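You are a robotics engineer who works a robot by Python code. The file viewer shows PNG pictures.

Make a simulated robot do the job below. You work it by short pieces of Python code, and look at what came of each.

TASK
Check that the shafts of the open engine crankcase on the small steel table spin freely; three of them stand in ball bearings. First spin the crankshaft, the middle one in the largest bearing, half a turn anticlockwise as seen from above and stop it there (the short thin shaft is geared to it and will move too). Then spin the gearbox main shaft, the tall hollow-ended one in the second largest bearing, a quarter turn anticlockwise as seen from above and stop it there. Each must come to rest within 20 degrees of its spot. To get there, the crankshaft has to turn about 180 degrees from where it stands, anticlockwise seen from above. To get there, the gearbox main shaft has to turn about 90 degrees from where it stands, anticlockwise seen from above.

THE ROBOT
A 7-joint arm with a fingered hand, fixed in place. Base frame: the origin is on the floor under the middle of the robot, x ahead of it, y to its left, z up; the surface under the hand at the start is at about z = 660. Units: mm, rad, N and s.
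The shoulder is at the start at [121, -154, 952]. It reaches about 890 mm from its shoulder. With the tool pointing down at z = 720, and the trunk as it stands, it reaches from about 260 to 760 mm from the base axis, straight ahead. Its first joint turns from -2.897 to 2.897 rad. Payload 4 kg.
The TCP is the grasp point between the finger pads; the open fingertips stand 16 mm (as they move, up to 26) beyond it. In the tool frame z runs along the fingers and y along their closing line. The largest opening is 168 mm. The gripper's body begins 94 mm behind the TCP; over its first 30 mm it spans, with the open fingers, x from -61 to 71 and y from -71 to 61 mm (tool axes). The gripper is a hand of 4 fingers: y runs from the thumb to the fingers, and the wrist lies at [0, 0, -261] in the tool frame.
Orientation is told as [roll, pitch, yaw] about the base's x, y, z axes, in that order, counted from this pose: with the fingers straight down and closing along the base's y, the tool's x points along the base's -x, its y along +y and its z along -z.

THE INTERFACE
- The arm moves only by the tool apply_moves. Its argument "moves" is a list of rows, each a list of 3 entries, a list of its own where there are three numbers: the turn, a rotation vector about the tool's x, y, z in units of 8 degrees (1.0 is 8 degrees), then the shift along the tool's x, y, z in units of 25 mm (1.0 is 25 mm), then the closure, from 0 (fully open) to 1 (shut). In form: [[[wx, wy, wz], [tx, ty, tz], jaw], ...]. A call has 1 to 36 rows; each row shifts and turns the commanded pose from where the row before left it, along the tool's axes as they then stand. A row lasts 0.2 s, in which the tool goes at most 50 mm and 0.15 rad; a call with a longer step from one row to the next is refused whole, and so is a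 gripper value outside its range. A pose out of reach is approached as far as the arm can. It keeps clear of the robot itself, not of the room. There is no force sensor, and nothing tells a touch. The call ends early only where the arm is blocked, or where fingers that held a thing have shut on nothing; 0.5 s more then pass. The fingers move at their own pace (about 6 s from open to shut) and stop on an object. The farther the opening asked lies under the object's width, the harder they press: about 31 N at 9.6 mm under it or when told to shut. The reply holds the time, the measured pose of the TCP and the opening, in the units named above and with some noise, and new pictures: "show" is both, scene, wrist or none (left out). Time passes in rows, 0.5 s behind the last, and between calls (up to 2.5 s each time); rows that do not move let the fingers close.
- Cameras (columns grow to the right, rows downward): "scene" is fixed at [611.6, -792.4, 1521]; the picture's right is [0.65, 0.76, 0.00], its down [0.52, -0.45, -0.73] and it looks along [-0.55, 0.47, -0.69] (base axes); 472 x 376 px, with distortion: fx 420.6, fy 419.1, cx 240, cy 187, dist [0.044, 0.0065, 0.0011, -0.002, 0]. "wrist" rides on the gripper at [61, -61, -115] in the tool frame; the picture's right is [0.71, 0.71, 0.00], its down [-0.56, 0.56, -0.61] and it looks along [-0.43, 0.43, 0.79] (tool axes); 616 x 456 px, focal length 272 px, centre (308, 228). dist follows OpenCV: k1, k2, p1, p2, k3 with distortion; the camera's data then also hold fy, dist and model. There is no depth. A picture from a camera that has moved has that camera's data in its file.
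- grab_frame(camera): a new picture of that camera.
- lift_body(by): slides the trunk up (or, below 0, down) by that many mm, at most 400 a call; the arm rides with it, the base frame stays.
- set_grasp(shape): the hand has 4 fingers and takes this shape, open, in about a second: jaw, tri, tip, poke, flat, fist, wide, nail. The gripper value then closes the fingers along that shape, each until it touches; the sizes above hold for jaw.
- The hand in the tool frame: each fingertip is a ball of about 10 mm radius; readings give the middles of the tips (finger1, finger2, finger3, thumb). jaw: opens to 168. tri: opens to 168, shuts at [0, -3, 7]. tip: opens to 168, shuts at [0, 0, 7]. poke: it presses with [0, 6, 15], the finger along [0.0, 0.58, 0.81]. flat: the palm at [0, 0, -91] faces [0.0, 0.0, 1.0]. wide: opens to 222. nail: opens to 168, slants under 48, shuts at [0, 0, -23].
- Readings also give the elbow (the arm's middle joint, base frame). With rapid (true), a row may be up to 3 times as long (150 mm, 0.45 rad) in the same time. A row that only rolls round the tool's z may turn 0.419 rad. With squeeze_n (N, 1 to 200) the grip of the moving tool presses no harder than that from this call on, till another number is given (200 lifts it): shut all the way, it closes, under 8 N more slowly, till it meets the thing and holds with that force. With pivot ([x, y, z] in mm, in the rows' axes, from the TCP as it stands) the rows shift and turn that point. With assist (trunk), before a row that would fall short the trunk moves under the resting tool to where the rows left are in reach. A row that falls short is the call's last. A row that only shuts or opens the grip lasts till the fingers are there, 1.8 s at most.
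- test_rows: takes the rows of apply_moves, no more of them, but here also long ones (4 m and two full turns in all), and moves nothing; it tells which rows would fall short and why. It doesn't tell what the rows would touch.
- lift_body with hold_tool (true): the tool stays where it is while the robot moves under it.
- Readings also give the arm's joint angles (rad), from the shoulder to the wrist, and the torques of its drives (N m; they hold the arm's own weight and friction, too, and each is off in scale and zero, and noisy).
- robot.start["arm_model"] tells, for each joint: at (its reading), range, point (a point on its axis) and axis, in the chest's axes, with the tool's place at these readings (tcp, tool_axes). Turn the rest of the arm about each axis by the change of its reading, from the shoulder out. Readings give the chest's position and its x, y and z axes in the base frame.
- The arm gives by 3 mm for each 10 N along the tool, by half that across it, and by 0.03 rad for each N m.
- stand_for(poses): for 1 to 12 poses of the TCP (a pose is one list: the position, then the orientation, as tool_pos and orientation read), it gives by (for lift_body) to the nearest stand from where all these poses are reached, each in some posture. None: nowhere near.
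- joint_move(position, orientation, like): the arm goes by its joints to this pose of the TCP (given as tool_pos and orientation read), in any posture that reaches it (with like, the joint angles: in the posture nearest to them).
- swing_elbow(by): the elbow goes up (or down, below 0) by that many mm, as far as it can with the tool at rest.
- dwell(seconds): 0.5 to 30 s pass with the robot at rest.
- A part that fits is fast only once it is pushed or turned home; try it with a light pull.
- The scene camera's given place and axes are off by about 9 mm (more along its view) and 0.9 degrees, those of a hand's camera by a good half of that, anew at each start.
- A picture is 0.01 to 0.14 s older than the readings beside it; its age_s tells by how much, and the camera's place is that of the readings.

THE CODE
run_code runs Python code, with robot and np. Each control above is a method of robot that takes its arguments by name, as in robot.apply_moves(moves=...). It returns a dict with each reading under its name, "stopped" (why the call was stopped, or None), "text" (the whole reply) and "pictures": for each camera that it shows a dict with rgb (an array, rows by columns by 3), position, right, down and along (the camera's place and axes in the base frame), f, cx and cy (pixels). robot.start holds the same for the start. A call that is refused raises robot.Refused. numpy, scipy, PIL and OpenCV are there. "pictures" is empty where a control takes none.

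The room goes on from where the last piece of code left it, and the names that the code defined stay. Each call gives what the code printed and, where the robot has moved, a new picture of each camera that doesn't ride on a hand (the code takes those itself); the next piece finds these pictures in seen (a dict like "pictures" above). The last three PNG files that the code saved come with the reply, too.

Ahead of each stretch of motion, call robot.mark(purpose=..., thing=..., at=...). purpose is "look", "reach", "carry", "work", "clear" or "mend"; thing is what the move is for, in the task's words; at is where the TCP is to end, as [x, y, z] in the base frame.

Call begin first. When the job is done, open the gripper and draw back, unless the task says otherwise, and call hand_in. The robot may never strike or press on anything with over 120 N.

Request:
begin()

```text
The code runs in /workdir/runs/start0.
time_s: 0.0
tool_pos: [-86.3, -375.8, 1149.8]
orientation: [-0.002, 0.0, 0.0]
width: 168.0
shape: jaw
fingertips: [[92.8, 0.3, 6.6], [0.4, 93.1, 6.2], [-93.2, -0.2, 6.7], [-0.9, -91.9, 7.0]]
joint angles: [1.192, 1.131, 0.019, 1.255, 0.0, 1.868, 2.389]
joint torques: [0.74, 0.06, -7.87, -6.1, 0.01, 0.01, 0.02]
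elbow: [92.0, -183.4, 1294.3]
trunk travel left (down, up): [-516.0, 74.0]
chest position: [-1.2, 0.4, 1030.5]
chest axes: [[1.0, -0.0002, 0.0], [0.0002, 1.0, 0.0001], [0.0, -0.0001, 1.0]]
at 0 s; pictures: scene
```

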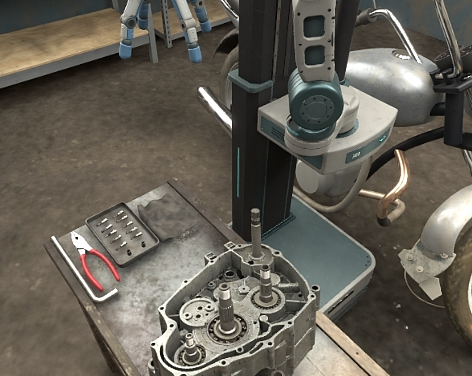

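```python
from PIL import Image
import cv2, json
s=robot.start
print(s.keys())
for k,v in s.items():
    if k not in('pictures',): print(k, v)
for c in ('scene','wrist'):
    r=robot.grab_frame(camera=c)
    p=r['pictures'][c]
    print({k:v for k,v in p.items() if k!='rgb'})
    globals()['p0_'+c]=p
    im=Image.fromarray(p['rgb']); im.resize((im.width*2,im.height*2),Image.LANCZOS).save(f'{c}0.png')
im=Image.fromarray(p0_scene['rgb']).crop((140,195,340,376)); im.resize((im.width*6,im.height*6),Image.BICUBIC).save('crop0.png')
```

```text
dict_keys(['stopped', 'text', 'time_s', 'tool_pos', 'orientation', 'width', 'shape', 'fingertips', 'joint angles', 'joint torques', 'elbow', 'trunk travel left (down, up)', 'chest position', 'chest axes', 'pictures', 'arm_model'])
stopped None
text time_s: 0.0
tool_pos: [-86.3, -375.8, 1149.8]
orientation: [-0.002, 0.0, 0.0]
width: 168.0
shape: jaw
fingertips: [[92.8, 0.3, 6.6], [0.4, 93.1, 6.2], [-93.2, -0.2, 6.7], [-0.9, -91.9, 7.0]]
joint angles: [1.192, 1.131, 0.019, 1.255, 0.0, 1.868, 2.389]
joint torques: [0.74, 0.06, -7.87, -6.1, 0.01, 0.01, 0.02]
elbow: [92.0, -183.4, 1294.3]
trunk travel left (down, up): [-516.0, 74.0]
chest position: [-1.2, 0.4, 1030.5]
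chest axes: [[1.0, -0.0002, 0.0], [0.0002, 1.0, 0.0001], [0.0, -0.0001, 1.0]]
time_s 0.0
tool_pos [-86.3, -375.8, 1149.8]
orientation [-0.002, 0.0, 0.0]
width 168.0
shape jaw
fingertips [[92.8, 0.3, 6.6], [0.4, 93.1, 6.2], [-93.2, -0.2, 6.7], [-0.9, -91.9, 7.0]]
joint angles [1.192, 1.131, 0.019, 1.255, 0.0, 1.868, 2.389]
joint torques [0.74, 0.06, -7.87, -6.1, 0.01, 0.01, 0.02]
elbow [92.0, -183.4, 1294.3]
trunk travel left (down, up) [-516.0, 74.0]
chest position [-1.2, 0.4, 1030.5]
chest axes [[1.0, -0.0002, 0.0], [0.0002, 1.0, 0.0001], [0.0, -0.0001, 1.0]]
arm_model {'at': [1.19154, 1.13115, 0.02007, 1.25489, -0.00017, 1.86663, 2.39005], 'range': [[-2.86234, 2.86234], [-2.35619, 2.35619], [-1.46608, 2.05949], [0.03491, 2.56563], [-1.46608, 1.46608], [-2.00713, 2.00713], [-3.00197, 3.00197]], 'point': [[60.0, 0.1, -159.7], [121.5, -154.1, -79.7], [121.5, -154.1, 0.1], [93.4, -184.2, 261.6], [-37.7, -324.3, 357.6], [-86.6, -376.6, 379.5], [-86.6, -376.6, 309.5]], 'axis': [[0.0, -0.0001, -1.0], [0.0, -0.0001, -1.0], [0.7304, -0.683, 0.0], [0.7304, -0.683, 0.0], [-0.1992, -0.213, -0.9565], [0.7305, -0.6829, 0.0], [0.0, 0.0, -1.0]], 'slides': [False, False, False, False, False, False, False], 'tcp': [-86.6, -376.6, 118.7], 'tool_axes': [[-1.0, 0.0003, 0.0], [0.0003, 1.0, 0.0], [0.0, 0.0, -1.0]]}
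{'position': array([ 611.6, -792.4, 1521. ]), 'right': array([0.6527, 0.7576, 0.    ]), 'down': array([ 0.521 , -0.4488, -0.7261]), 'along': array([-0.5501,  0.4739, -0.6876]), 'f': 420.6, 'cx': 240.0, 'cy': 187.0, 'fy': 419.1, 'dist': array([ 0.044 ,  0.0065,  0.0011, -0.002 ,  0.    ]), 'model': 'radial', 'age_s': 0.043}
{'position': array([-146.5, -438.1, 1265.1]), 'right': array([-0.708 ,  0.7062, -0.001 ]), 'down': array([0.5563, 0.5585, 0.6153]), 'along': array([ 0.4352,  0.435 , -0.7882]), 'f': 271.7, 'cx': 308.0, 'cy': 228.0, 'age_s': 0.039}
at 0 s; pictures: scene0.png, wrist0.png, crop0.png
```

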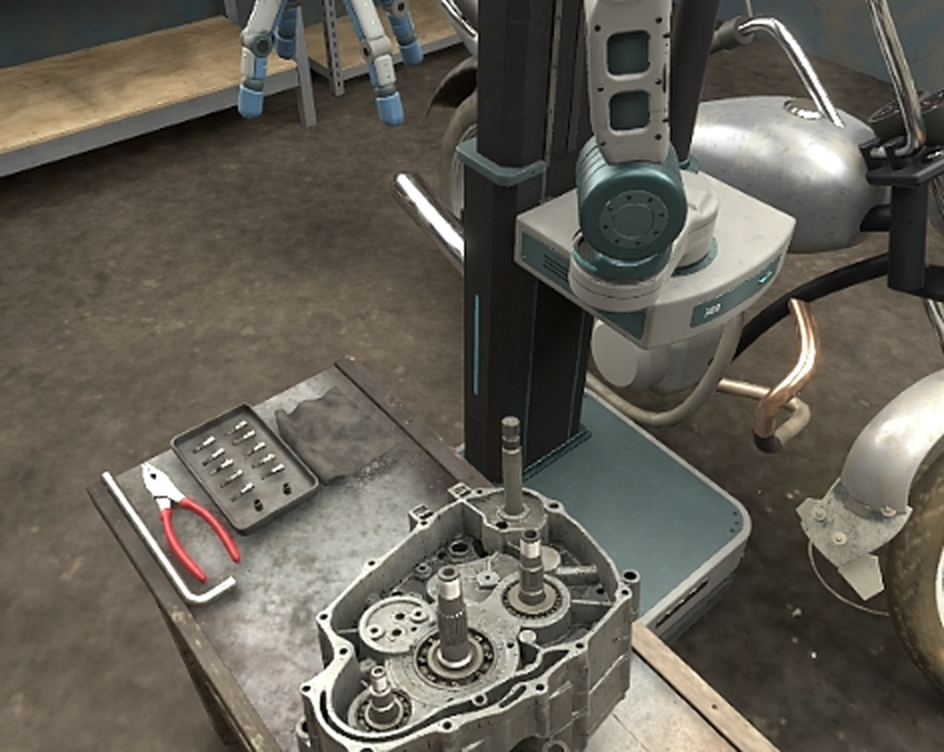

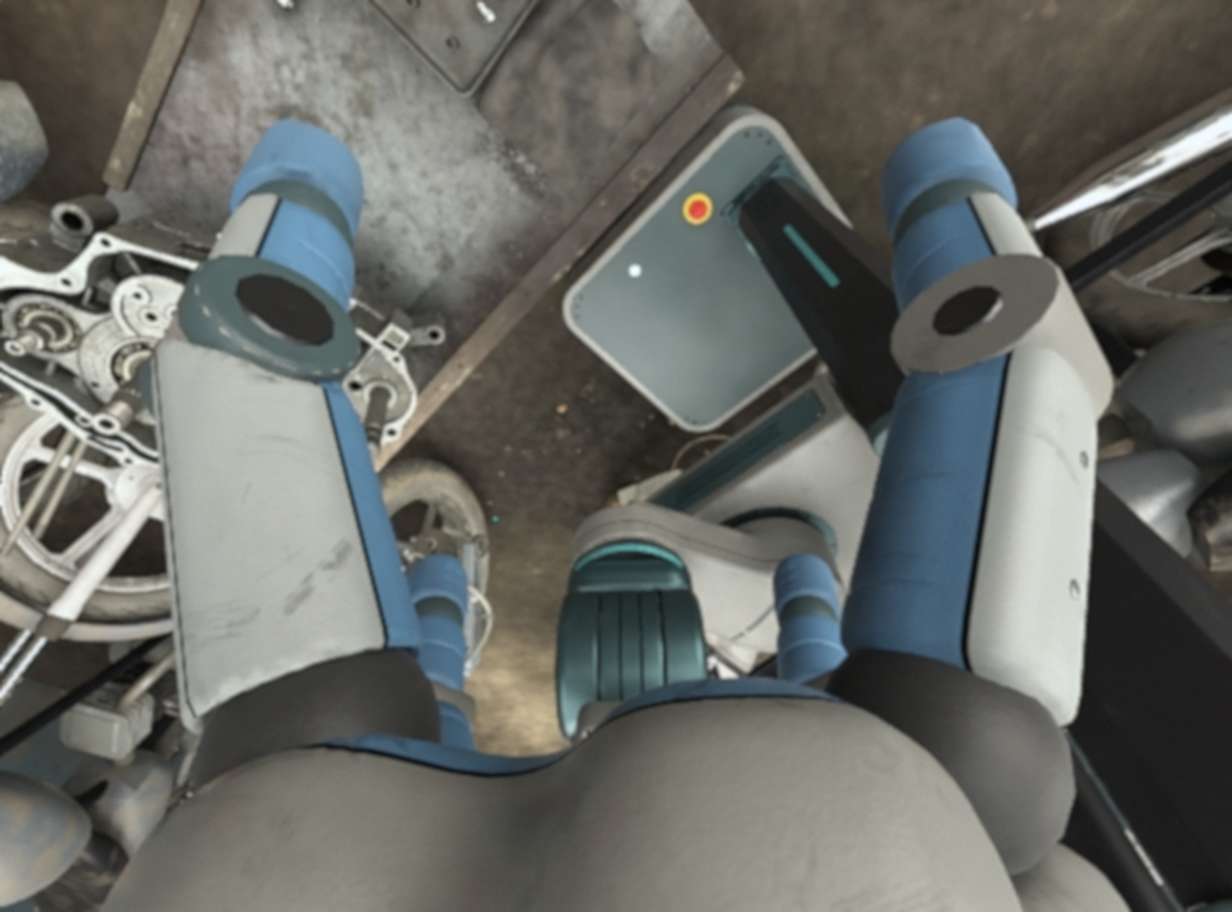

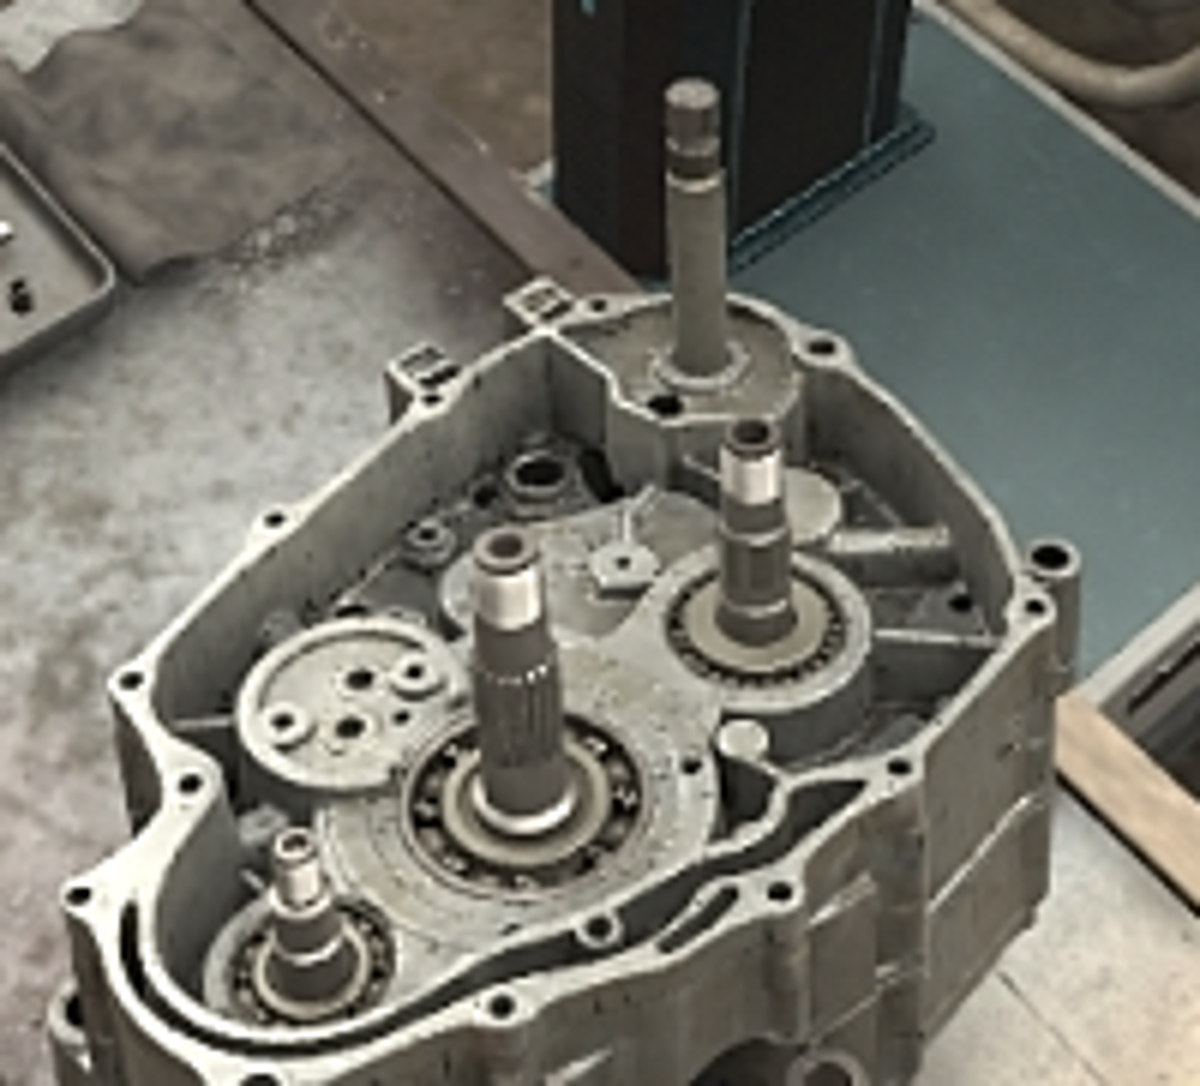

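```python
from scipy.spatial.transform import Rotation as Rot
def grab(c,n=6):
    ps=[robot.grab_frame(camera=c)['pictures'][c] for _ in range(n)]
    p=dict(ps[-1]); p['rgb']=np.mean([q['rgb'].astype(float) for q in ps],0).round().astype(np.uint8)
    for k in('position','right','down','along'): p[k]=np.mean([q[k] for q in ps],0)
    return p
def crop(p,box,sc,name):
    im=Image.fromarray(p['rgb']).crop(box); im.resize((im.width*sc,im.height*sc),Image.BICUBIC).save(name)
def ray(p,uv):
    K=np.array([[p['f'],0,p['cx']],[0,p.get('fy',p['f']),p['cy']],[0,0,1]])
    d=np.array(p.get('dist',np.zeros(5)),float)
    x,y=cv2.undistortPoints(np.array([[uv]],float),K,d)[0,0]
    v=x*np.array(p['right'])+y*np.array(p['down'])+np.array(p['along'])
    return np.array(p['position'],float),v/np.linalg.norm(v)
def proj(p,X):
    X=np.atleast_2d(X)-p['position']
    C=np.stack([X@p['right'],X@p['down'],X@p['along']],1)
    K=np.array([[p['f'],0,p['cx']],[0,p.get('fy',p['f']),p['cy']],[0,0,1]])
    return cv2.projectPoints(C,np.zeros(3),np.zeros(3),K,np.array(p.get('dist',np.zeros(5)),float))[0][:,0]
def tri(obs):
    A=np.zeros((3,3));b=np.zeros(3);rs=[ray(p,uv) for p,uv in obs]
    for o,d in rs:
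        M=np.eye(3)-np.outer(d,d);A+=M;b+=M@o
    X=np.linalg.solve(A,b)
    return X,[float(np.linalg.norm(np.cross(X-o,d))) for o,d in rs]
def atz(p,uv,z):
    o,d=ray(p,uv); return o+d*(z-o[2])/d[2]
np.set_printoptions(precision=2,suppress=True)
S0=grab('scene');W0=grab('wrist')
crop(W0,(0,90,240,260),5,'w0c.png')
crop(S0,(160,250,300,376),9,'s0c.png')
for n,a,b in [('crank',(224,285.8),(53,211.5)),('short',(188.5,335),(7,173)),('kick',(254.8,209.8),(185.5,218))]:
    print(n,tri([(S0,a),(W0,b)]))
print(robot.grab_frame(camera='scene')['text'])
```

```text
crank (array([ 296.26, -550.81,  920.76]), [3.973956809755098, 3.973956809754894])
short (array([ 312.34, -635.28,  885.11]), [5.84978407944897, 5.849784079449065])
kick (array([ 186.02, -391.04,  900.89]), [4.215495286237582, 4.215495286237586])
taken
at 0 s; pictures: w0c.png, s0c.png
```

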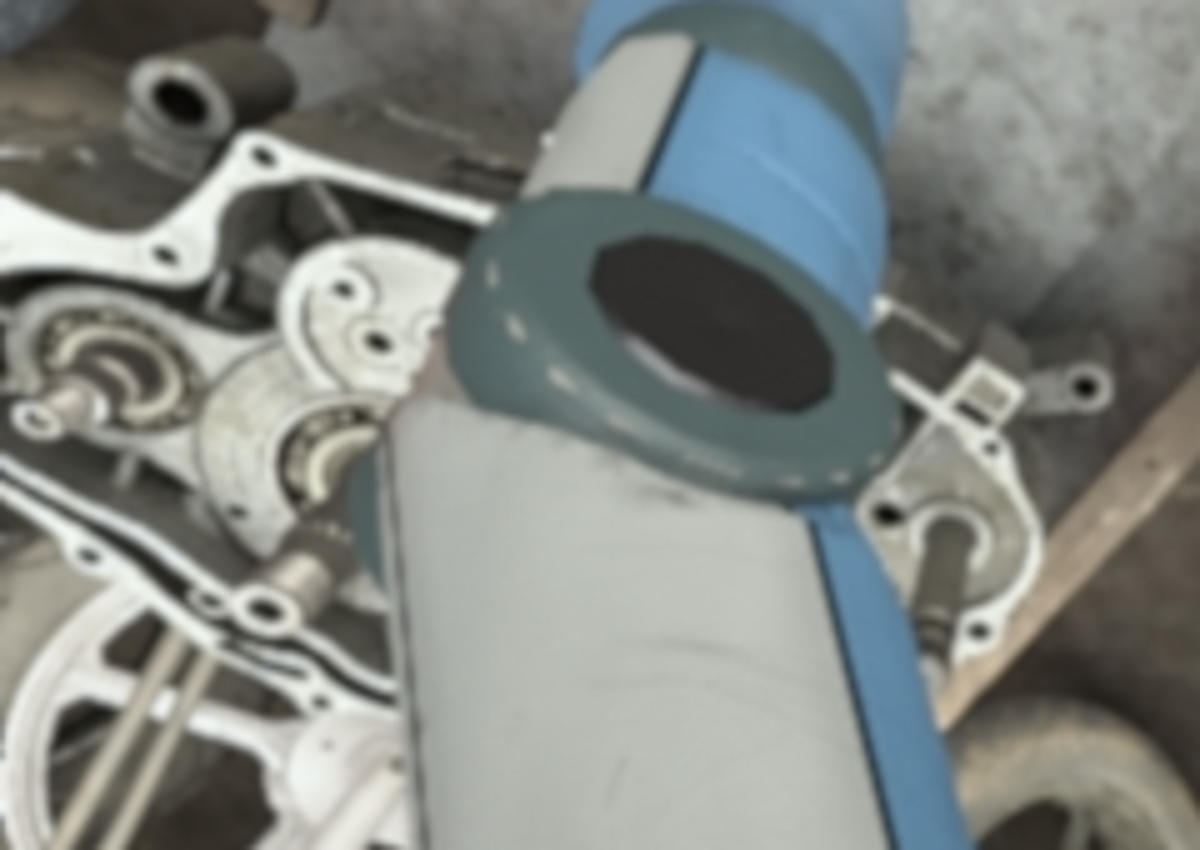

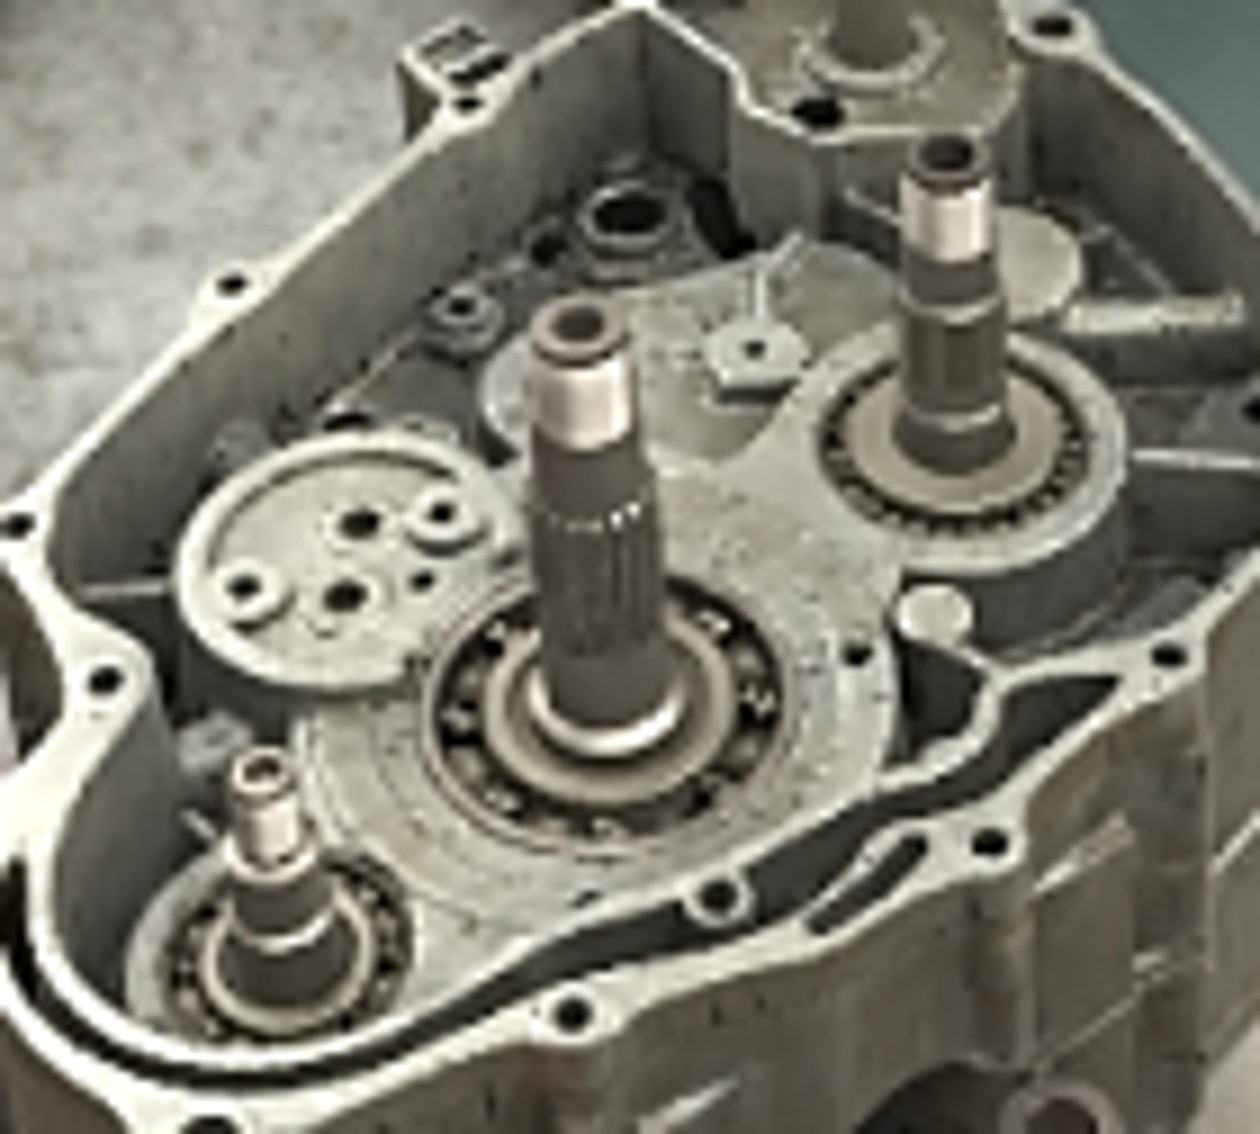

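```python
R0=np.diag([-1.,1,-1])
def Rof(o): return Rot.from_euler('xyz',o).as_matrix()@R0
def rows_through(P0,Ra,poses,jaws):
    rows=[];P=np.array(P0,float);R=Ra
    for (Pn,Rn),j in zip(poses,jaws):
        w=Rot.from_matrix(R.T@Rn).as_rotvec()/np.radians(8)
        t=R.T@(np.array(Pn)-P)/25
        rows.append([[float(x) for x in w],[float(x) for x in t],float(j)]);P=np.array(Pn,float);R=Rn
    return rows
def ease(n): 
    t=np.arange(1,n+1)/n; return t*t*(3-2*t)
def line(P0,y0,P1,y1,n,j0,j1):
    P0=np.array(P0,float);P1=np.array(P1,float)
    poses=[(P0+(P1-P0)*u,Rof([0,0,y0+(y1-y0)*u])) for u in ease(n)]
    return rows_through(P0,Rof([0,0,y0]),poses,np.linspace(j0,j1,n+1)[1:])
for z in (880,890,900,910,920): print(z,atz(S0,(264.7,267),z))
Pst=np.array([-86.5,-376.2,1149.5])
y1=np.radians(60)
rows=line(Pst,0,(296,-551,1000),y1,6,0,.6)+line((296,-551,1000),y1,(296,-551,915),y1,2,.6,.6)+line((296,-551,915),y1,(296,-551,915),y1+np.pi,6,.6,.6)+line((296,-551,915),y1+np.pi,(296,-450,900),y1+np.pi,2,.6,.6)+line((296,-450,900),y1+np.pi,(296,-450,900),y1+1.5*np.pi,4,.6,.6)
print(robot.test_rows(moves=rows))
```

```text
880 [ 291.41 -456.43  880.  ]
890 [ 296.4  -461.67  890.  ]
900 [ 301.4  -466.91  900.  ]
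910 [ 306.39 -472.16  910.  ]
920 [ 311.39 -477.4   920.  ]
{'stopped': None, 'text': 'every row is in reach\nfingertips at the last pose, as now bent (base frame): [[215.0, -404.0, 894.0], [342.0, -370.0, 894.0], [376.0, -497.0, 894.0], [249.0, -531.0, 894.0]]', 'every row is in reach': '', 'fingertips at the last pose, as now bent (base frame)': [[215.0, -404.0, 894.0], [342.0, -370.0, 894.0], [376.0, -497.0, 894.0], [249.0, -531.0, 894.0]], 'pictures': {}}
at 0 s; pictures: scene
```

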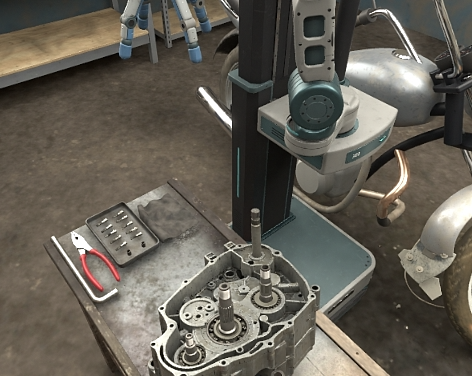

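```python
def show(r):
    print(r['text']); 
robot.mark(purpose='reach',thing='crankshaft',at=[296,-551,915])
P1=np.array([255,-533,1030.]);y1=np.radians(55)
r=robot.apply_moves(moves=line(Pst,0,P1,y1,14,0.03,.4))
show(r); r1=r
W1=grab('wrist');S1=grab('scene')
print({k:v for k,v in W1.items() if k!='rgb'})
crop(W1,(0,0,616,456),2,'w1.png')
```

```text
time_s: 3.4
tool_pos: [254.3, -533.1, 1029.3]
orientation: [0.001, 0.001, 0.958]
width: 100.8
shape: jaw
fingertips: [[59.0, 0.5, 7.1], [-0.3, 58.7, 7.4], [-59.2, 0.4, 6.4], [0.0, -59.5, 7.0]]
joint angles: [0.794, 0.588, 0.4, 1.189, -0.005, 1.552, 2.375]
joint torques: [0.66, 0.49, -12.81, -6.74, 0.06, 0.0, 0.01]
elbow: [199.8, -251.6, 1260.2]
joints allow a turn about the tool's z of: [1.222, -6.283]
trunk travel left (down, up): [-516.0, 74.0]
chest position: [-0.6, 0.7, 1032.9]
chest axes: [[1.0, 0.0, 0.0], [0.0, 1.0, 0.0001], [0.0, -0.0001, 1.0]]
{'position': array([ 270.4, -617.1, 1145.5]), 'right': array([-0.98, -0.17,  0.  ]), 'down': array([-0.14,  0.78,  0.61]), 'along': array([-0.11,  0.6 , -0.79]), 'f': 271.7, 'cx': 308.0, 'cy': 228.0, 'age_s': 0.042}
at 3 s; pictures: scene, w1.png
```

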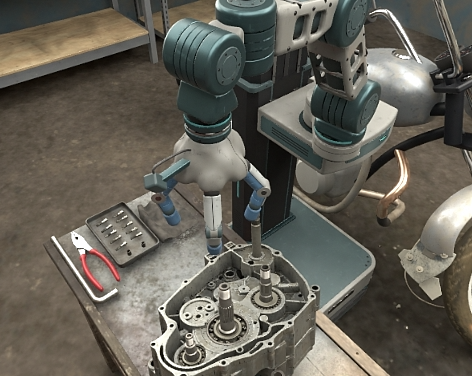

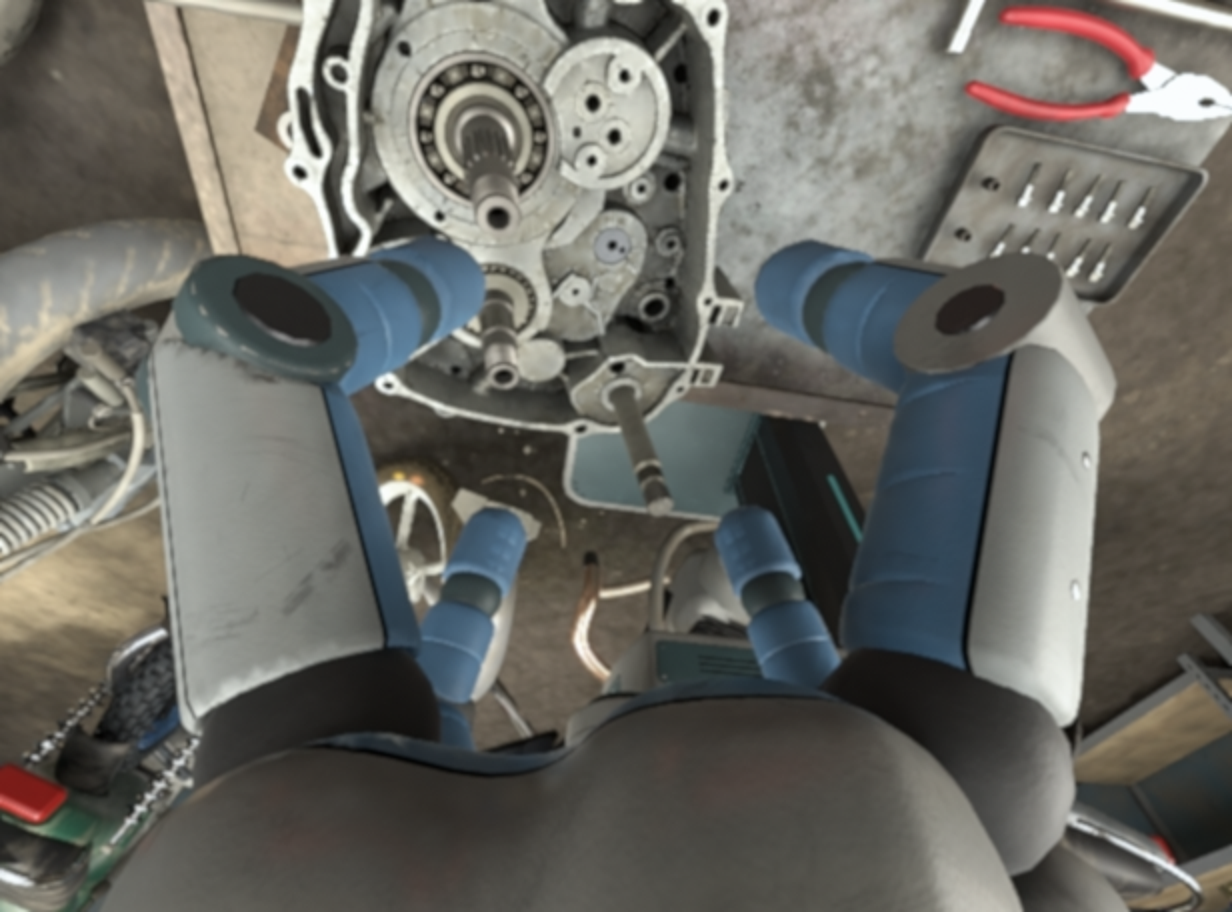

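```python
crop(W1,(130,0,390,270),5,'w1c.png')
crop(S1,(135,130,285,270),8,'s1c.png')
print('crank',tri([(S0,(224,285.8)),(W1,(248.3,107))]),tri([(W0,(53,211.5)),(W1,(248.3,107))]))
print('main',tri([(S0,(264.7,267)),(W1,(251.3,187.5))]))
print('kick',tri([(S0,(254.8,209.8)),(W1,(330,252.5))]))
```

```text
crank (array([ 303.74, -560.02,  936.96]), [1.0496024486939208, 1.049602448693692]) (array([ 308.52, -550.96,  912.3 ]), [1.1988947417260192, 1.1988947417259568])
main (array([ 303.35, -470.33,  902.65]), [1.8049125488695204, 1.8049125488694344])
kick (array([ 206.19, -407.28,  921.75]), [6.780939609401409, 6.780939609401512])
at 3 s; pictures: w1c.png, s1c.png
```

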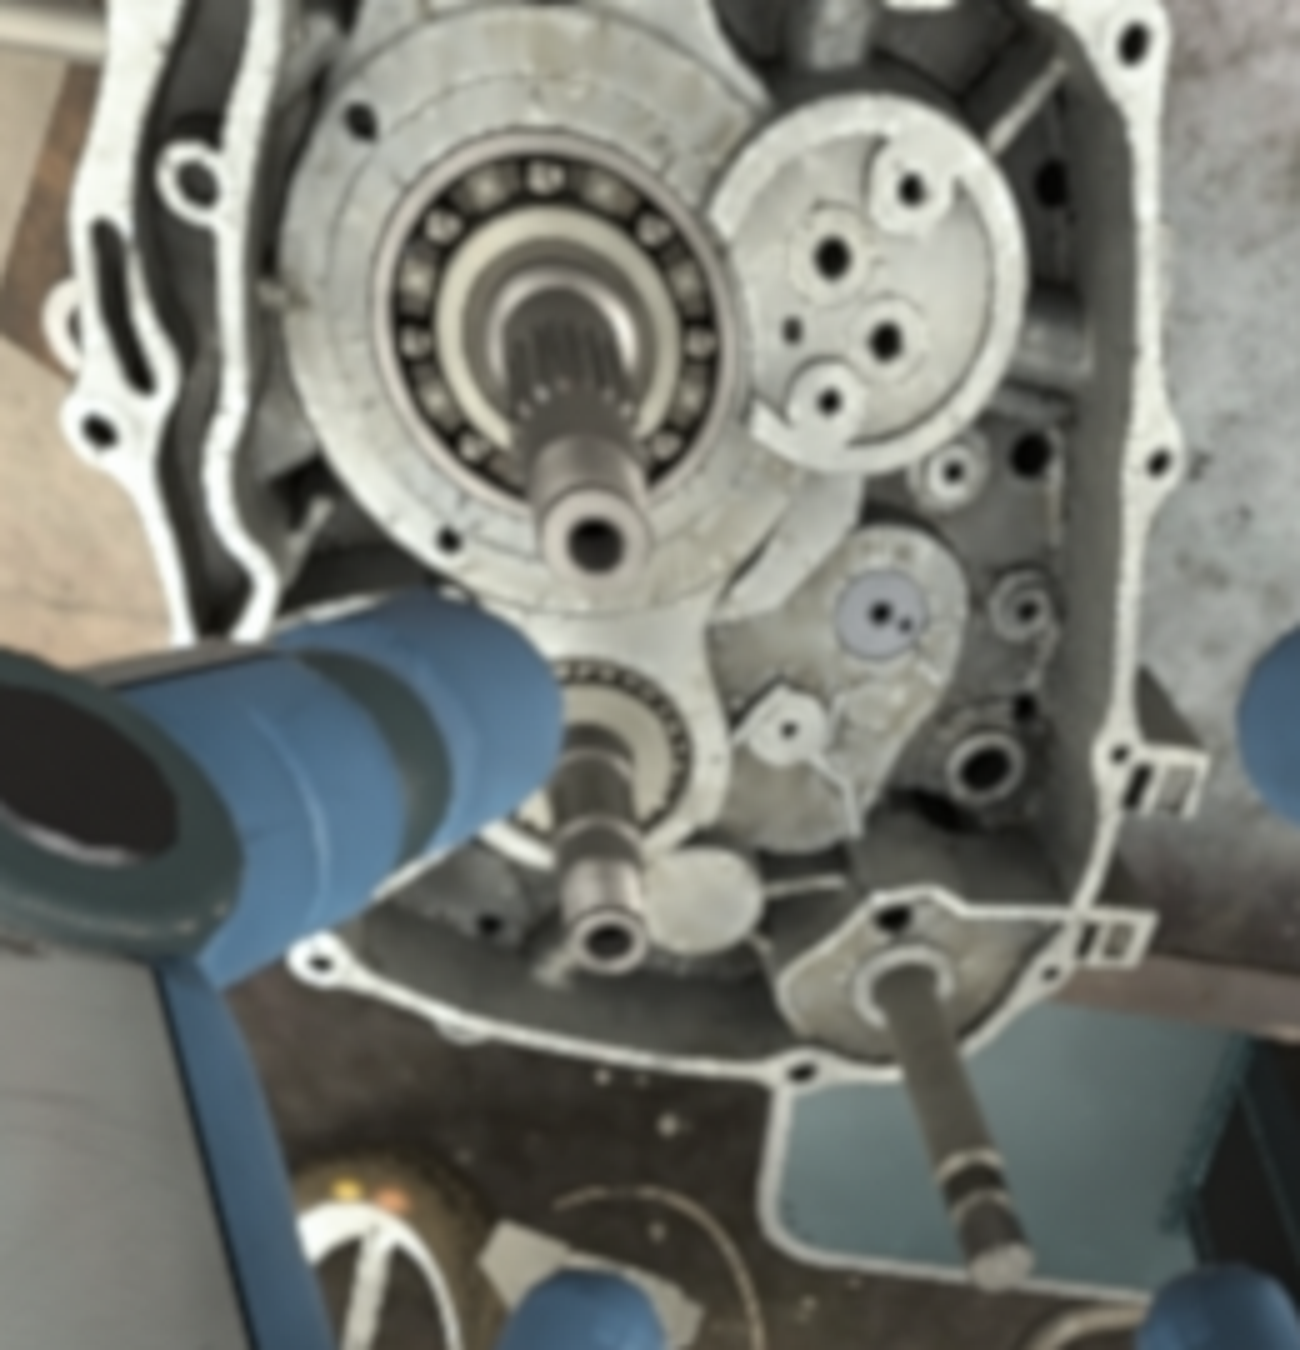

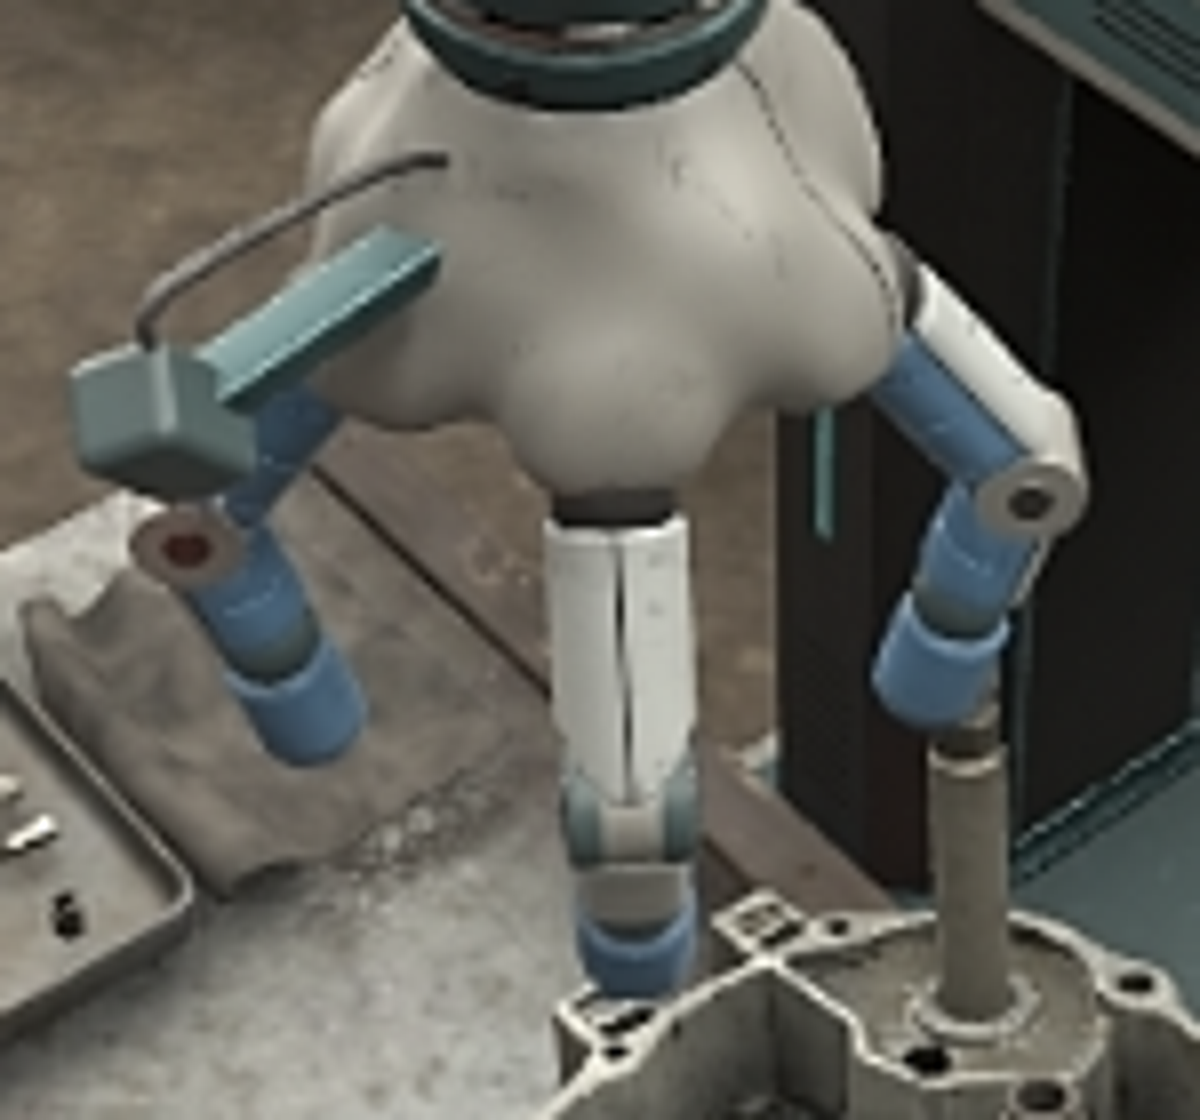

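```python
from scipy.optimize import least_squares
def c2p(xy,o,sc): return np.array(xy)/sc+np.array(o)-0.5
def refine(p,uv,rad):
    g=p['rgb'].astype(float).mean(2); sc=8
    uv=np.array(uv,float)
    for _ in range(6):
        a=np.linspace(-rad,rad,int(2*rad*4)+1);X,Y=np.meshgrid(a,a)
        v=cv2.remap(g.astype(np.float32),(X+uv[0]).astype(np.float32),(Y+uv[1]).astype(np.float32),cv2.INTER_CUBIC)
        m=X**2+Y**2<=rad**2
        lo=v[m].min();hi=np.percentile(v[m],70)
        w=np.clip((lo+hi)/2-v,0,None)*m
        uv=uv+np.array([(w*X).sum(),(w*Y).sum()])/w.sum()
    return uv
s9=dict(crank=(578,325),main=(947,155),short=(262,772),A=(245,586),B=(343,596),C=(360,522),D=(441,512),E=(421,581),F=(856,654),hex=(755,348),big=(630,213),r1=(17,523),r2=(232,284),r3=(466,104),r4=(989,843),r5=(717,897),r6=(572,1014),r7=(104,680),kh=(818,114),r8=(1052,25))
OB={'S0':{k:c2p(v,(160,250),9) for k,v in s9.items()}}
OB['S0'].update(r9=c2p((598,305),(140,195),6),r10=c2p((1036,607),(140,195),6),kick=c2p((692,94),(140,195),6))
OB['W1']={k:c2p(v,(130,0),5) for k,v in dict(crank=(595,545),main=(607,940),A=(910,189),B=(832,258),C=(884,341),D=(827,401),E=(792,330),F=(449,540),G=(360,120),hex=(788,730),big=(982,768),r1=(1133,43),r2=(1158,462),r3=(1119,753),r4=(98,431),r5=(195,181),kh=(892,917),r8=(802,1072),r9=(1049,973),r10=(320,963),kick=(1001,1265)).items()}
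OB['W0']={k:c2p(v,(0,90),5) for k,v in dict(crank=(265,610),short=(37,418),A=(343,289),B=(378,342),G=(237,512),r1=(262,156),r4=(320,702),r5=(208,602),r6=(89,555),r7=(165,255),kh=(886,514),r8=(980,631),r9=(990,447)).items()}
V={'S0':S0,'W0':W0,'W1':W1}
def corr(p,e):
    q=dict(p);M=np.stack([p['right'],p['down'],p['along']],1)
    U,_,Vt=np.linalg.svd(M);M=U@Vt
    q['position']=p['position']+M@e[:3]
    M=M@Rot.from_rotvec(e[3:6]).as_matrix()
    q['right'],q['down'],q['along']=M.T
    return q
def tipsb(r): return np.array(r['tool_pos'])+np.array(r['fingertips'])@Rof(r['orientation']).T
print(proj(S1,tipsb(r1)),[c2p(v,(135,130),8) for v in [(312,715),(925,675),(636,945)]])
print(proj(S0,tipsb(s)))
print(proj(W1,tipsb(r1))*2,proj(W0,tipsb(s))*2)
KN=[]  # known points: (view, X, uv, sigma)
def BA(verbose=True):
    names=sorted({k for o in OB.values() for k in o if sum(k in oo for oo in OB.values())>1})
    X0=np.array([tri([(V[v],OB[v][k]) for v in OB if k in OB[v]])[0] for k in names])
    wv=[v for v in V if v[0]=='W']
    def cams(x):
        C={v:corr(V[v],x[:6]) for v in V if v[0]=='S'}
        for i,v in enumerate(wv): C[v]=corr(corr(V[v],x[6:12]),x[12+6*i:18+6*i])
        return C
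    n0=12+6*len(wv)
    def res(x):
        C=cams(x);X=x[n0:].reshape(-1,3)
        out=[x[:3]/[6,6,10],x[3:6]/.011,x[6:9]/[3.5,3.5,5],x[9:12]/.006]
        for i in range(len(wv)): out+=[x[12+6*i:15+6*i]/.4,x[15+6*i:18+6*i]/.0015]
        for v in OB:
            ks=[k for k in OB[v] if k in names]
            out.append(((proj(C[v],X[[names.index(k) for k in ks]])-np.array([OB[v][k] for k in ks]))/.3).ravel())
        for v,Xk,uv,sg in KN: out.append((proj(C[v],Xk)[0]-uv)/sg)
        return np.concatenate(out)
    so=least_squares(res,np.r_[np.zeros(n0),X0.ravel()],loss='soft_l1',f_scale=2,x_scale='jac')
    cov=np.linalg.inv(so.jac.T@so.jac);sd=np.sqrt(np.diag(cov))
    X=so.x[n0:].reshape(-1,3)
    if verbose:
        print('cost',so.cost,len(so.fun),'scene',so.x[:3],np.degrees(so.x[3:6]),'wrist',so.x[6:9],sd[6:9],np.degrees(so.x[9:12]))
        for i,k in enumerate(names): print(k,X[i],sd[n0:].reshape(-1,3)[i])
    return dict(zip(names,X)),cams(so.x),so
PT,CC,so=BA()
```

```text
[[178.83 227.35]
 [214.79 198.68]
 [253.95 221.55]
 [218.94 255.03]] [array([173.5 , 218.88]), array([250.12, 213.88]), array([214.  , 247.62])]
[[144.66  33.29]
 [206.61  35.49]
 [197.56  65.84]
 [128.82  62.95]]
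[[805.83 277.97]
 [747.73 532.21]
 [490.98 534.91]
 [437.61 274.43]] [[951.65 166.24]
 [809.58 585.53]
 [431.06 584.59]
 [299.48 170.92]]
cost 6.036273120777547 138 scene [ 4.33  3.4  10.09] [-0.81  0.19 -0.7 ] wrist [ 0.86 -0.35 -5.19] [2.27 3.06 4.53] [-0.02 -0.1   0.17]
A [ 263.79 -605.21  820.19] [2.25 3.32 4.45]
B [ 277.43 -591.06  818.6 ] [2.21 3.23 4.47]
C [ 264.43 -577.79  814.54] [2.17 3.17 4.72]
D [ 274.8  -564.96  817.8 ] [2.13 3.09 4.71]
E [ 283.97 -576.82  816.92] [2.18 3.15 4.67]
F [ 354.6  -524.16  824.99] [2.17 2.82 4.63]
G [ 365.05 -599.15  838.8 ] [2.43 3.24 4.54]
big [ 217.18 -469.03  766.87] [1.93 2.83 5.34]
crank [ 307.78 -554.27  915.09] [2.06 2.9  4.3 ]
hex [ 274.46 -480.36  791.18] [1.91 2.71 4.97]
kh [ 237.28 -429.72  792.07] [1.73 2.36 4.73]
kick [ 202.2  -390.53  894.39] [1.76 2.58 5.06]
main [ 307.48 -460.43  880.76] [1.82 2.48 4.68]
r1 [ 227.43 -634.14  828.19] [2.32 3.52 4.39]
r10 [ 387.89 -414.69  837.28] [2.01 2.32 4.75]
r2 [ 198.94 -564.17  810.25] [2.19 3.17 5.01]
r3 [ 185.76 -491.2   796.27] [2.05 2.94 5.35]
r4 [ 410.26 -543.86  861.76] [2.4  2.89 4.46]
r5 [ 386.62 -587.27  862.08] [2.43 3.15 4.42]
r6 [ 387.77 -620.4   866.65] [2.56 3.35 4.41]
r7 [ 272.8  -641.69  840.67] [2.4  3.52 4.38]
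r8 [ 256.53 -373.74  797.79] [1.62 2.06 4.81]
r9 [ 185.43 -415.57  785.65] [1.71 2.34 4.78]
short [ 323.95 -638.65  878.59] [2.43 3.45 4.33]
at 3 s; pictures: none, as the robot has not moved
```

```python
def plane(PT):
    Q=np.array([v for k,v in PT.items() if k[0]=='r']);c=Q.mean(0)
    n=np.linalg.svd(Q-c)[2][2];n*=np.sign(n[2]);print('normal',n.round(4).tolist(),'tilt',np.degrees(np.arccos(n[2])),'res',(Q-c)@n)
    for k in('crank','main','short','kick','F','A'): print(k,(PT[k]-c)@n)
    return c,n
pc,nn=plane(PT)
def circ(c,n,r,m=60):
    a=np.cross(n,[0,1,0]);a/=np.linalg.norm(a);b=np.cross(n,a);t=np.linspace(0,2*np.pi,m)
    return c+r*(np.outer(np.cos(t),a)+np.outer(np.sin(t),b))
def overlay(p,box,sc,curves,name):
    im=Image.fromarray(p['rgb']).crop(box); a=np.array(im.resize((im.width*sc,im.height*sc),Image.BICUBIC))
    for c in curves:
        uv=(proj(p,c)+.5-np.array(box[:2]))*sc
        cv2.polylines(a,[np.round(uv).astype(np.int32)],False,(255,0,0),1,cv2.LINE_AA)
    Image.fromarray(a).save(name)
hc=(PT['crank']-PT['F'])@nn
cur=[np.array([PT[k],PT[k]-nn*h]) for k,h in(('crank',hc),('main',85),('kick',110),('short',60))]
cur+=[circ(PT['crank'],nn,8.5),circ(PT['crank']-nn*hc,nn,36),circ(PT['main'],nn,8),circ(PT['main']-nn*80,nn,30)]
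overlay(CC['W1'],(130,0,390,270),5,cur,'o1.png');overlay(CC['S0'],(160,200,300,376),7,cur,'o2.png')
```

```text
normal [-0.2459, 0.1386, 0.9593] tilt 16.396371501803213 res [ 0.31 -0.02 -0.2  -0.26  0.07  0.16 -0.33  0.07  0.08  0.12]
crank 74.98769934297266
main 55.12311236000159
short 24.301401549334937
kick 103.77786684318328
F -18.79243512253561
A -12.303465960679368
at 3 s; pictures: o1.png, o2.png
```

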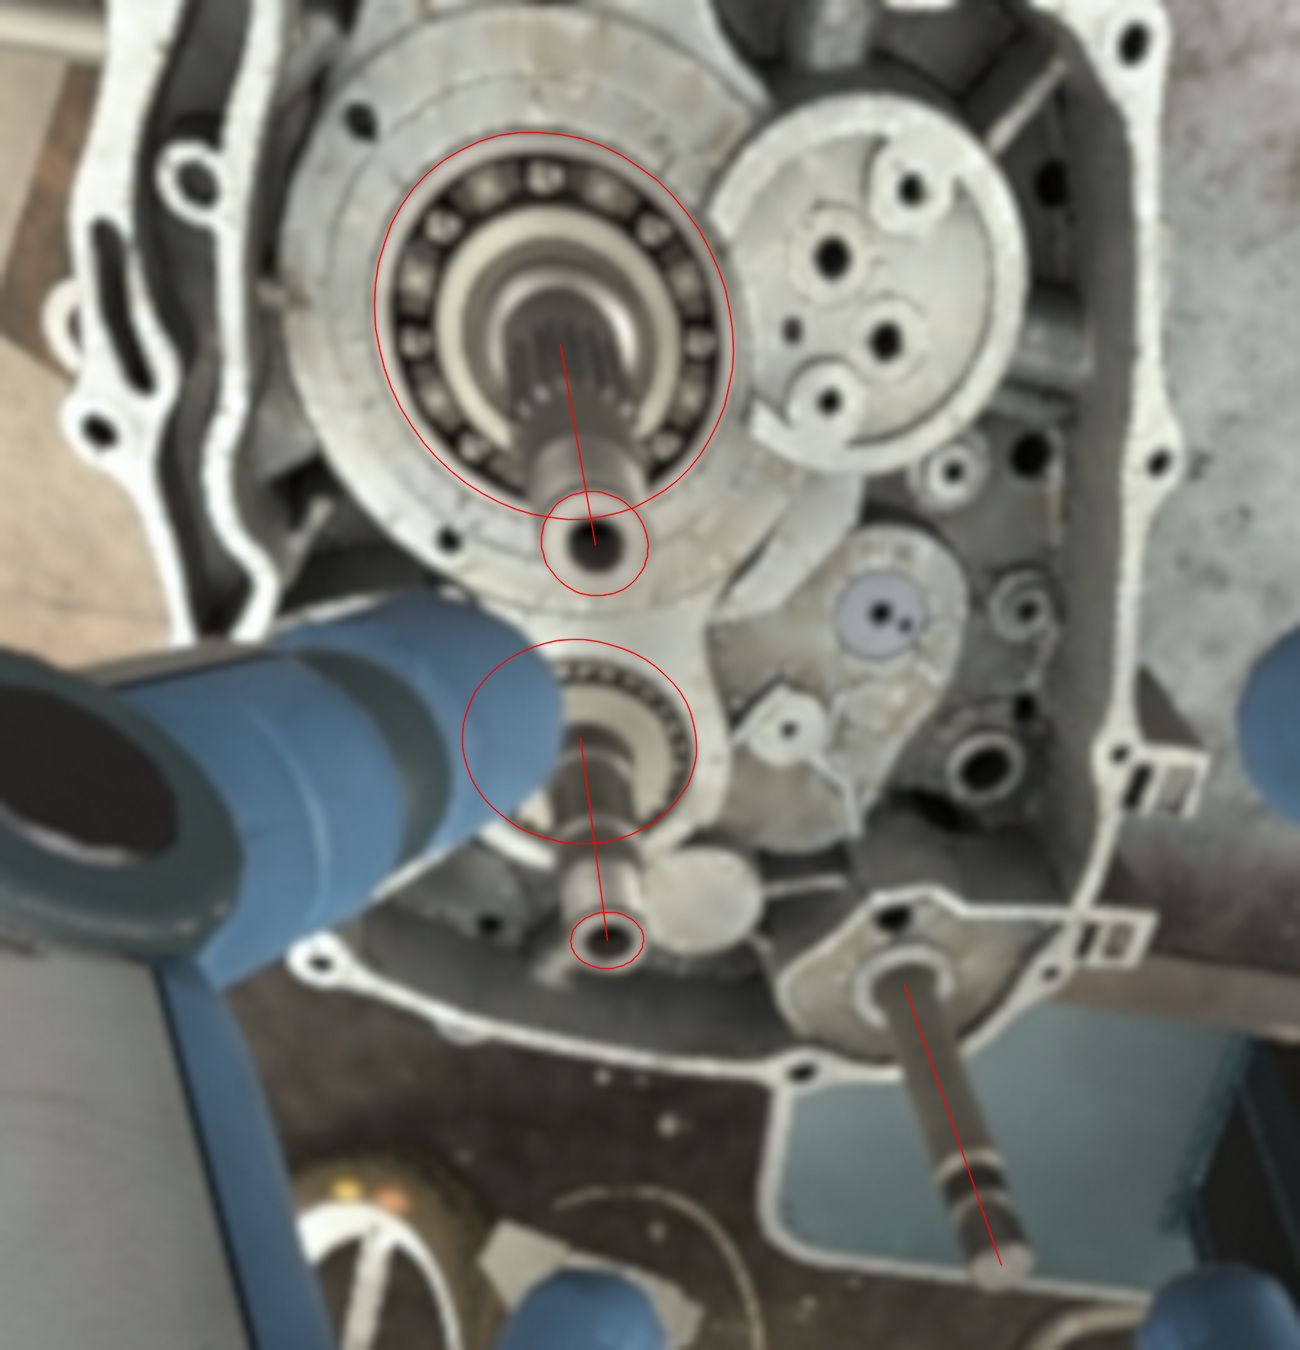

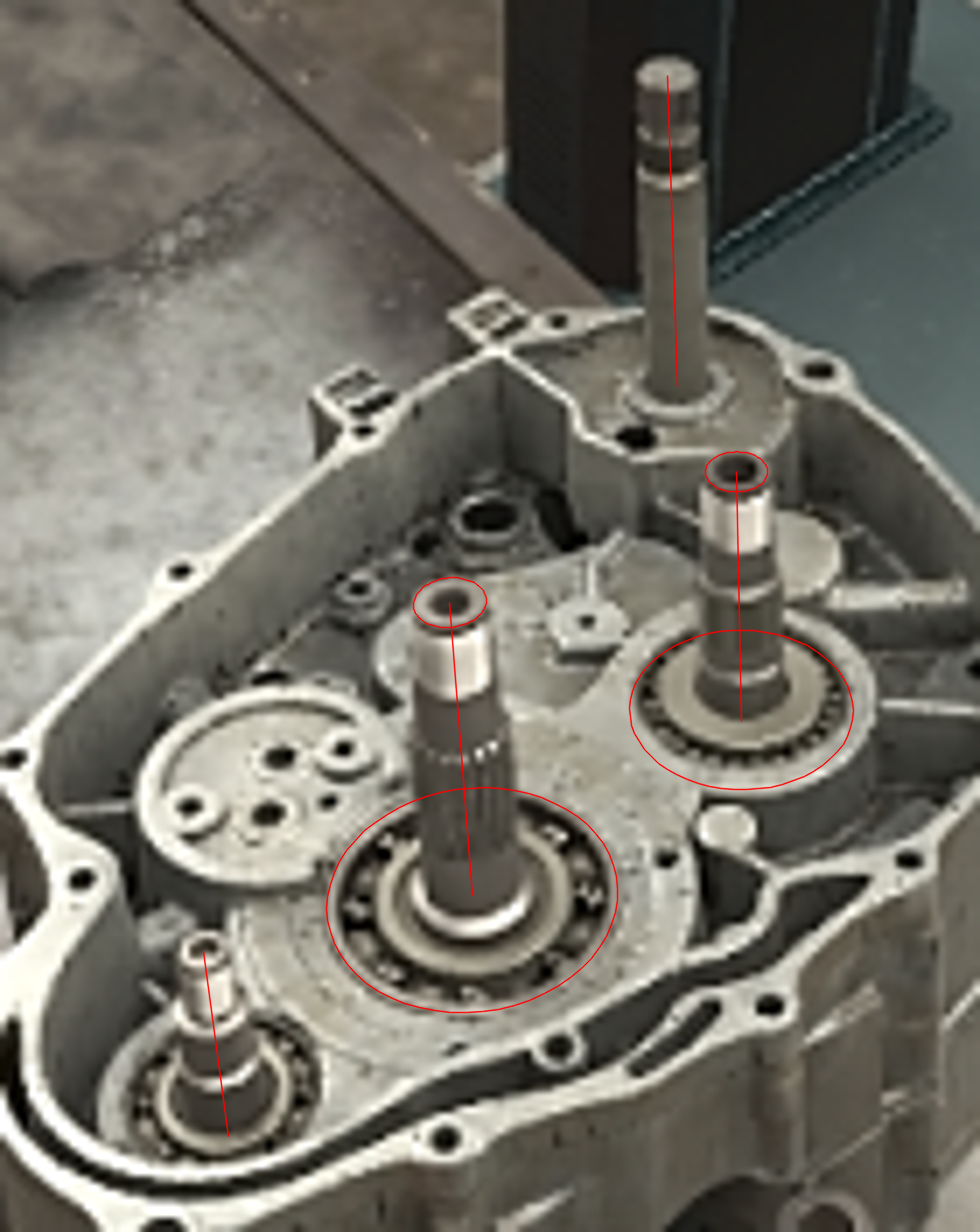

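```python
from scipy.spatial.transform import Slerp
def Rax(n,yaw):
    v=np.cross([0,0,1],n);a=np.arcsin(np.linalg.norm(v))
    return Rot.from_rotvec(v/np.linalg.norm(v)*a).as_matrix()@Rof([0,0,yaw])
def seg(Pa,Ra,Pb,Rb,n,j0,j1):
    sl=Slerp([0,1],Rot.from_matrix([Ra,Rb]));Pa=np.array(Pa,float);Pb=np.array(Pb,float)
    return rows_through(Pa,Ra,[(Pa+(Pb-Pa)*u,sl(u).as_matrix()) for u in ease(n)],np.linspace(j0,j1,n+1)[1:])
def roll(deg,n,j):
    u=np.diff(np.r_[0,ease(n)]); return [[[0,0,float(-deg/8*x)],[0,0,0],j] for x in u]
y2=np.radians(62)
P2=PT['crank']+45*nn;R2=Rax(nn,y2)
rowsA=seg(P1,Rof([0,0,y1]),P2,R2,8,.4,.64)
G=PT['crank']-5*nn;Gm=PT['main']-5*nn;R3=Rax(nn,y2+np.pi)
t=robot.test_rows(moves=rowsA+seg(P2,R2,G,R2,2,.7,.7)+roll(180,6,.7)+seg(G,R3,Gm+60*nn,R3,2,.7,.7)+seg(Gm+60*nn,R3,Gm,R3,2,.7,.7)+roll(90,4,.7))
print(t['text'])
if 'every row is in reach' in t:
    robot.mark(purpose='reach',thing='crankshaft',at=G.round().tolist())
    r2=robot.apply_moves(moves=rowsA);show(r2)
    W2=grab('wrist');S2=grab('scene')
    crop(W2,(0,0,616,456),2,'w2.png');crop(S2,(150,170,300,330),8,'s2c.png')
```

```text
every row is in reach
fingertips at the last pose, as now bent (base frame): [[260.0, -436.0, 853.0], [338.0, -411.0, 870.0], [360.0, -489.0, 887.0], [282.0, -516.0, 870.0]]
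time_s: 5.4
tool_pos: [296.4, -548.6, 958.5]
orientation: [-0.287, 0.009, 1.082]
width: 60.3
shape: jaw
fingertips: [[37.8, -0.1, 6.1], [0.1, 37.5, 5.9], [-38.2, 0.0, 5.6], [-0.8, -38.4, 5.9]]
joint angles: [0.902, 0.569, 0.302, 1.618, -0.447, 1.007, 2.56]
joint torques: [0.99, 0.5, -12.29, -6.36, -0.42, -0.44, 0.06]
elbow: [175.0, -242.7, 1268.7]
joints allow a turn about the tool's z of: [0.349, -5.585]
trunk travel left (down, up): [-516.0, 74.0]
chest position: [-0.0, -0.1, 1031.2]
chest axes: [[1.0, 0.0, 0.0], [0.0, 1.0, 0.0001], [0.0, -0.0001, 1.0]]
at 5 s; pictures: scene, w2.png, s2c.png
```

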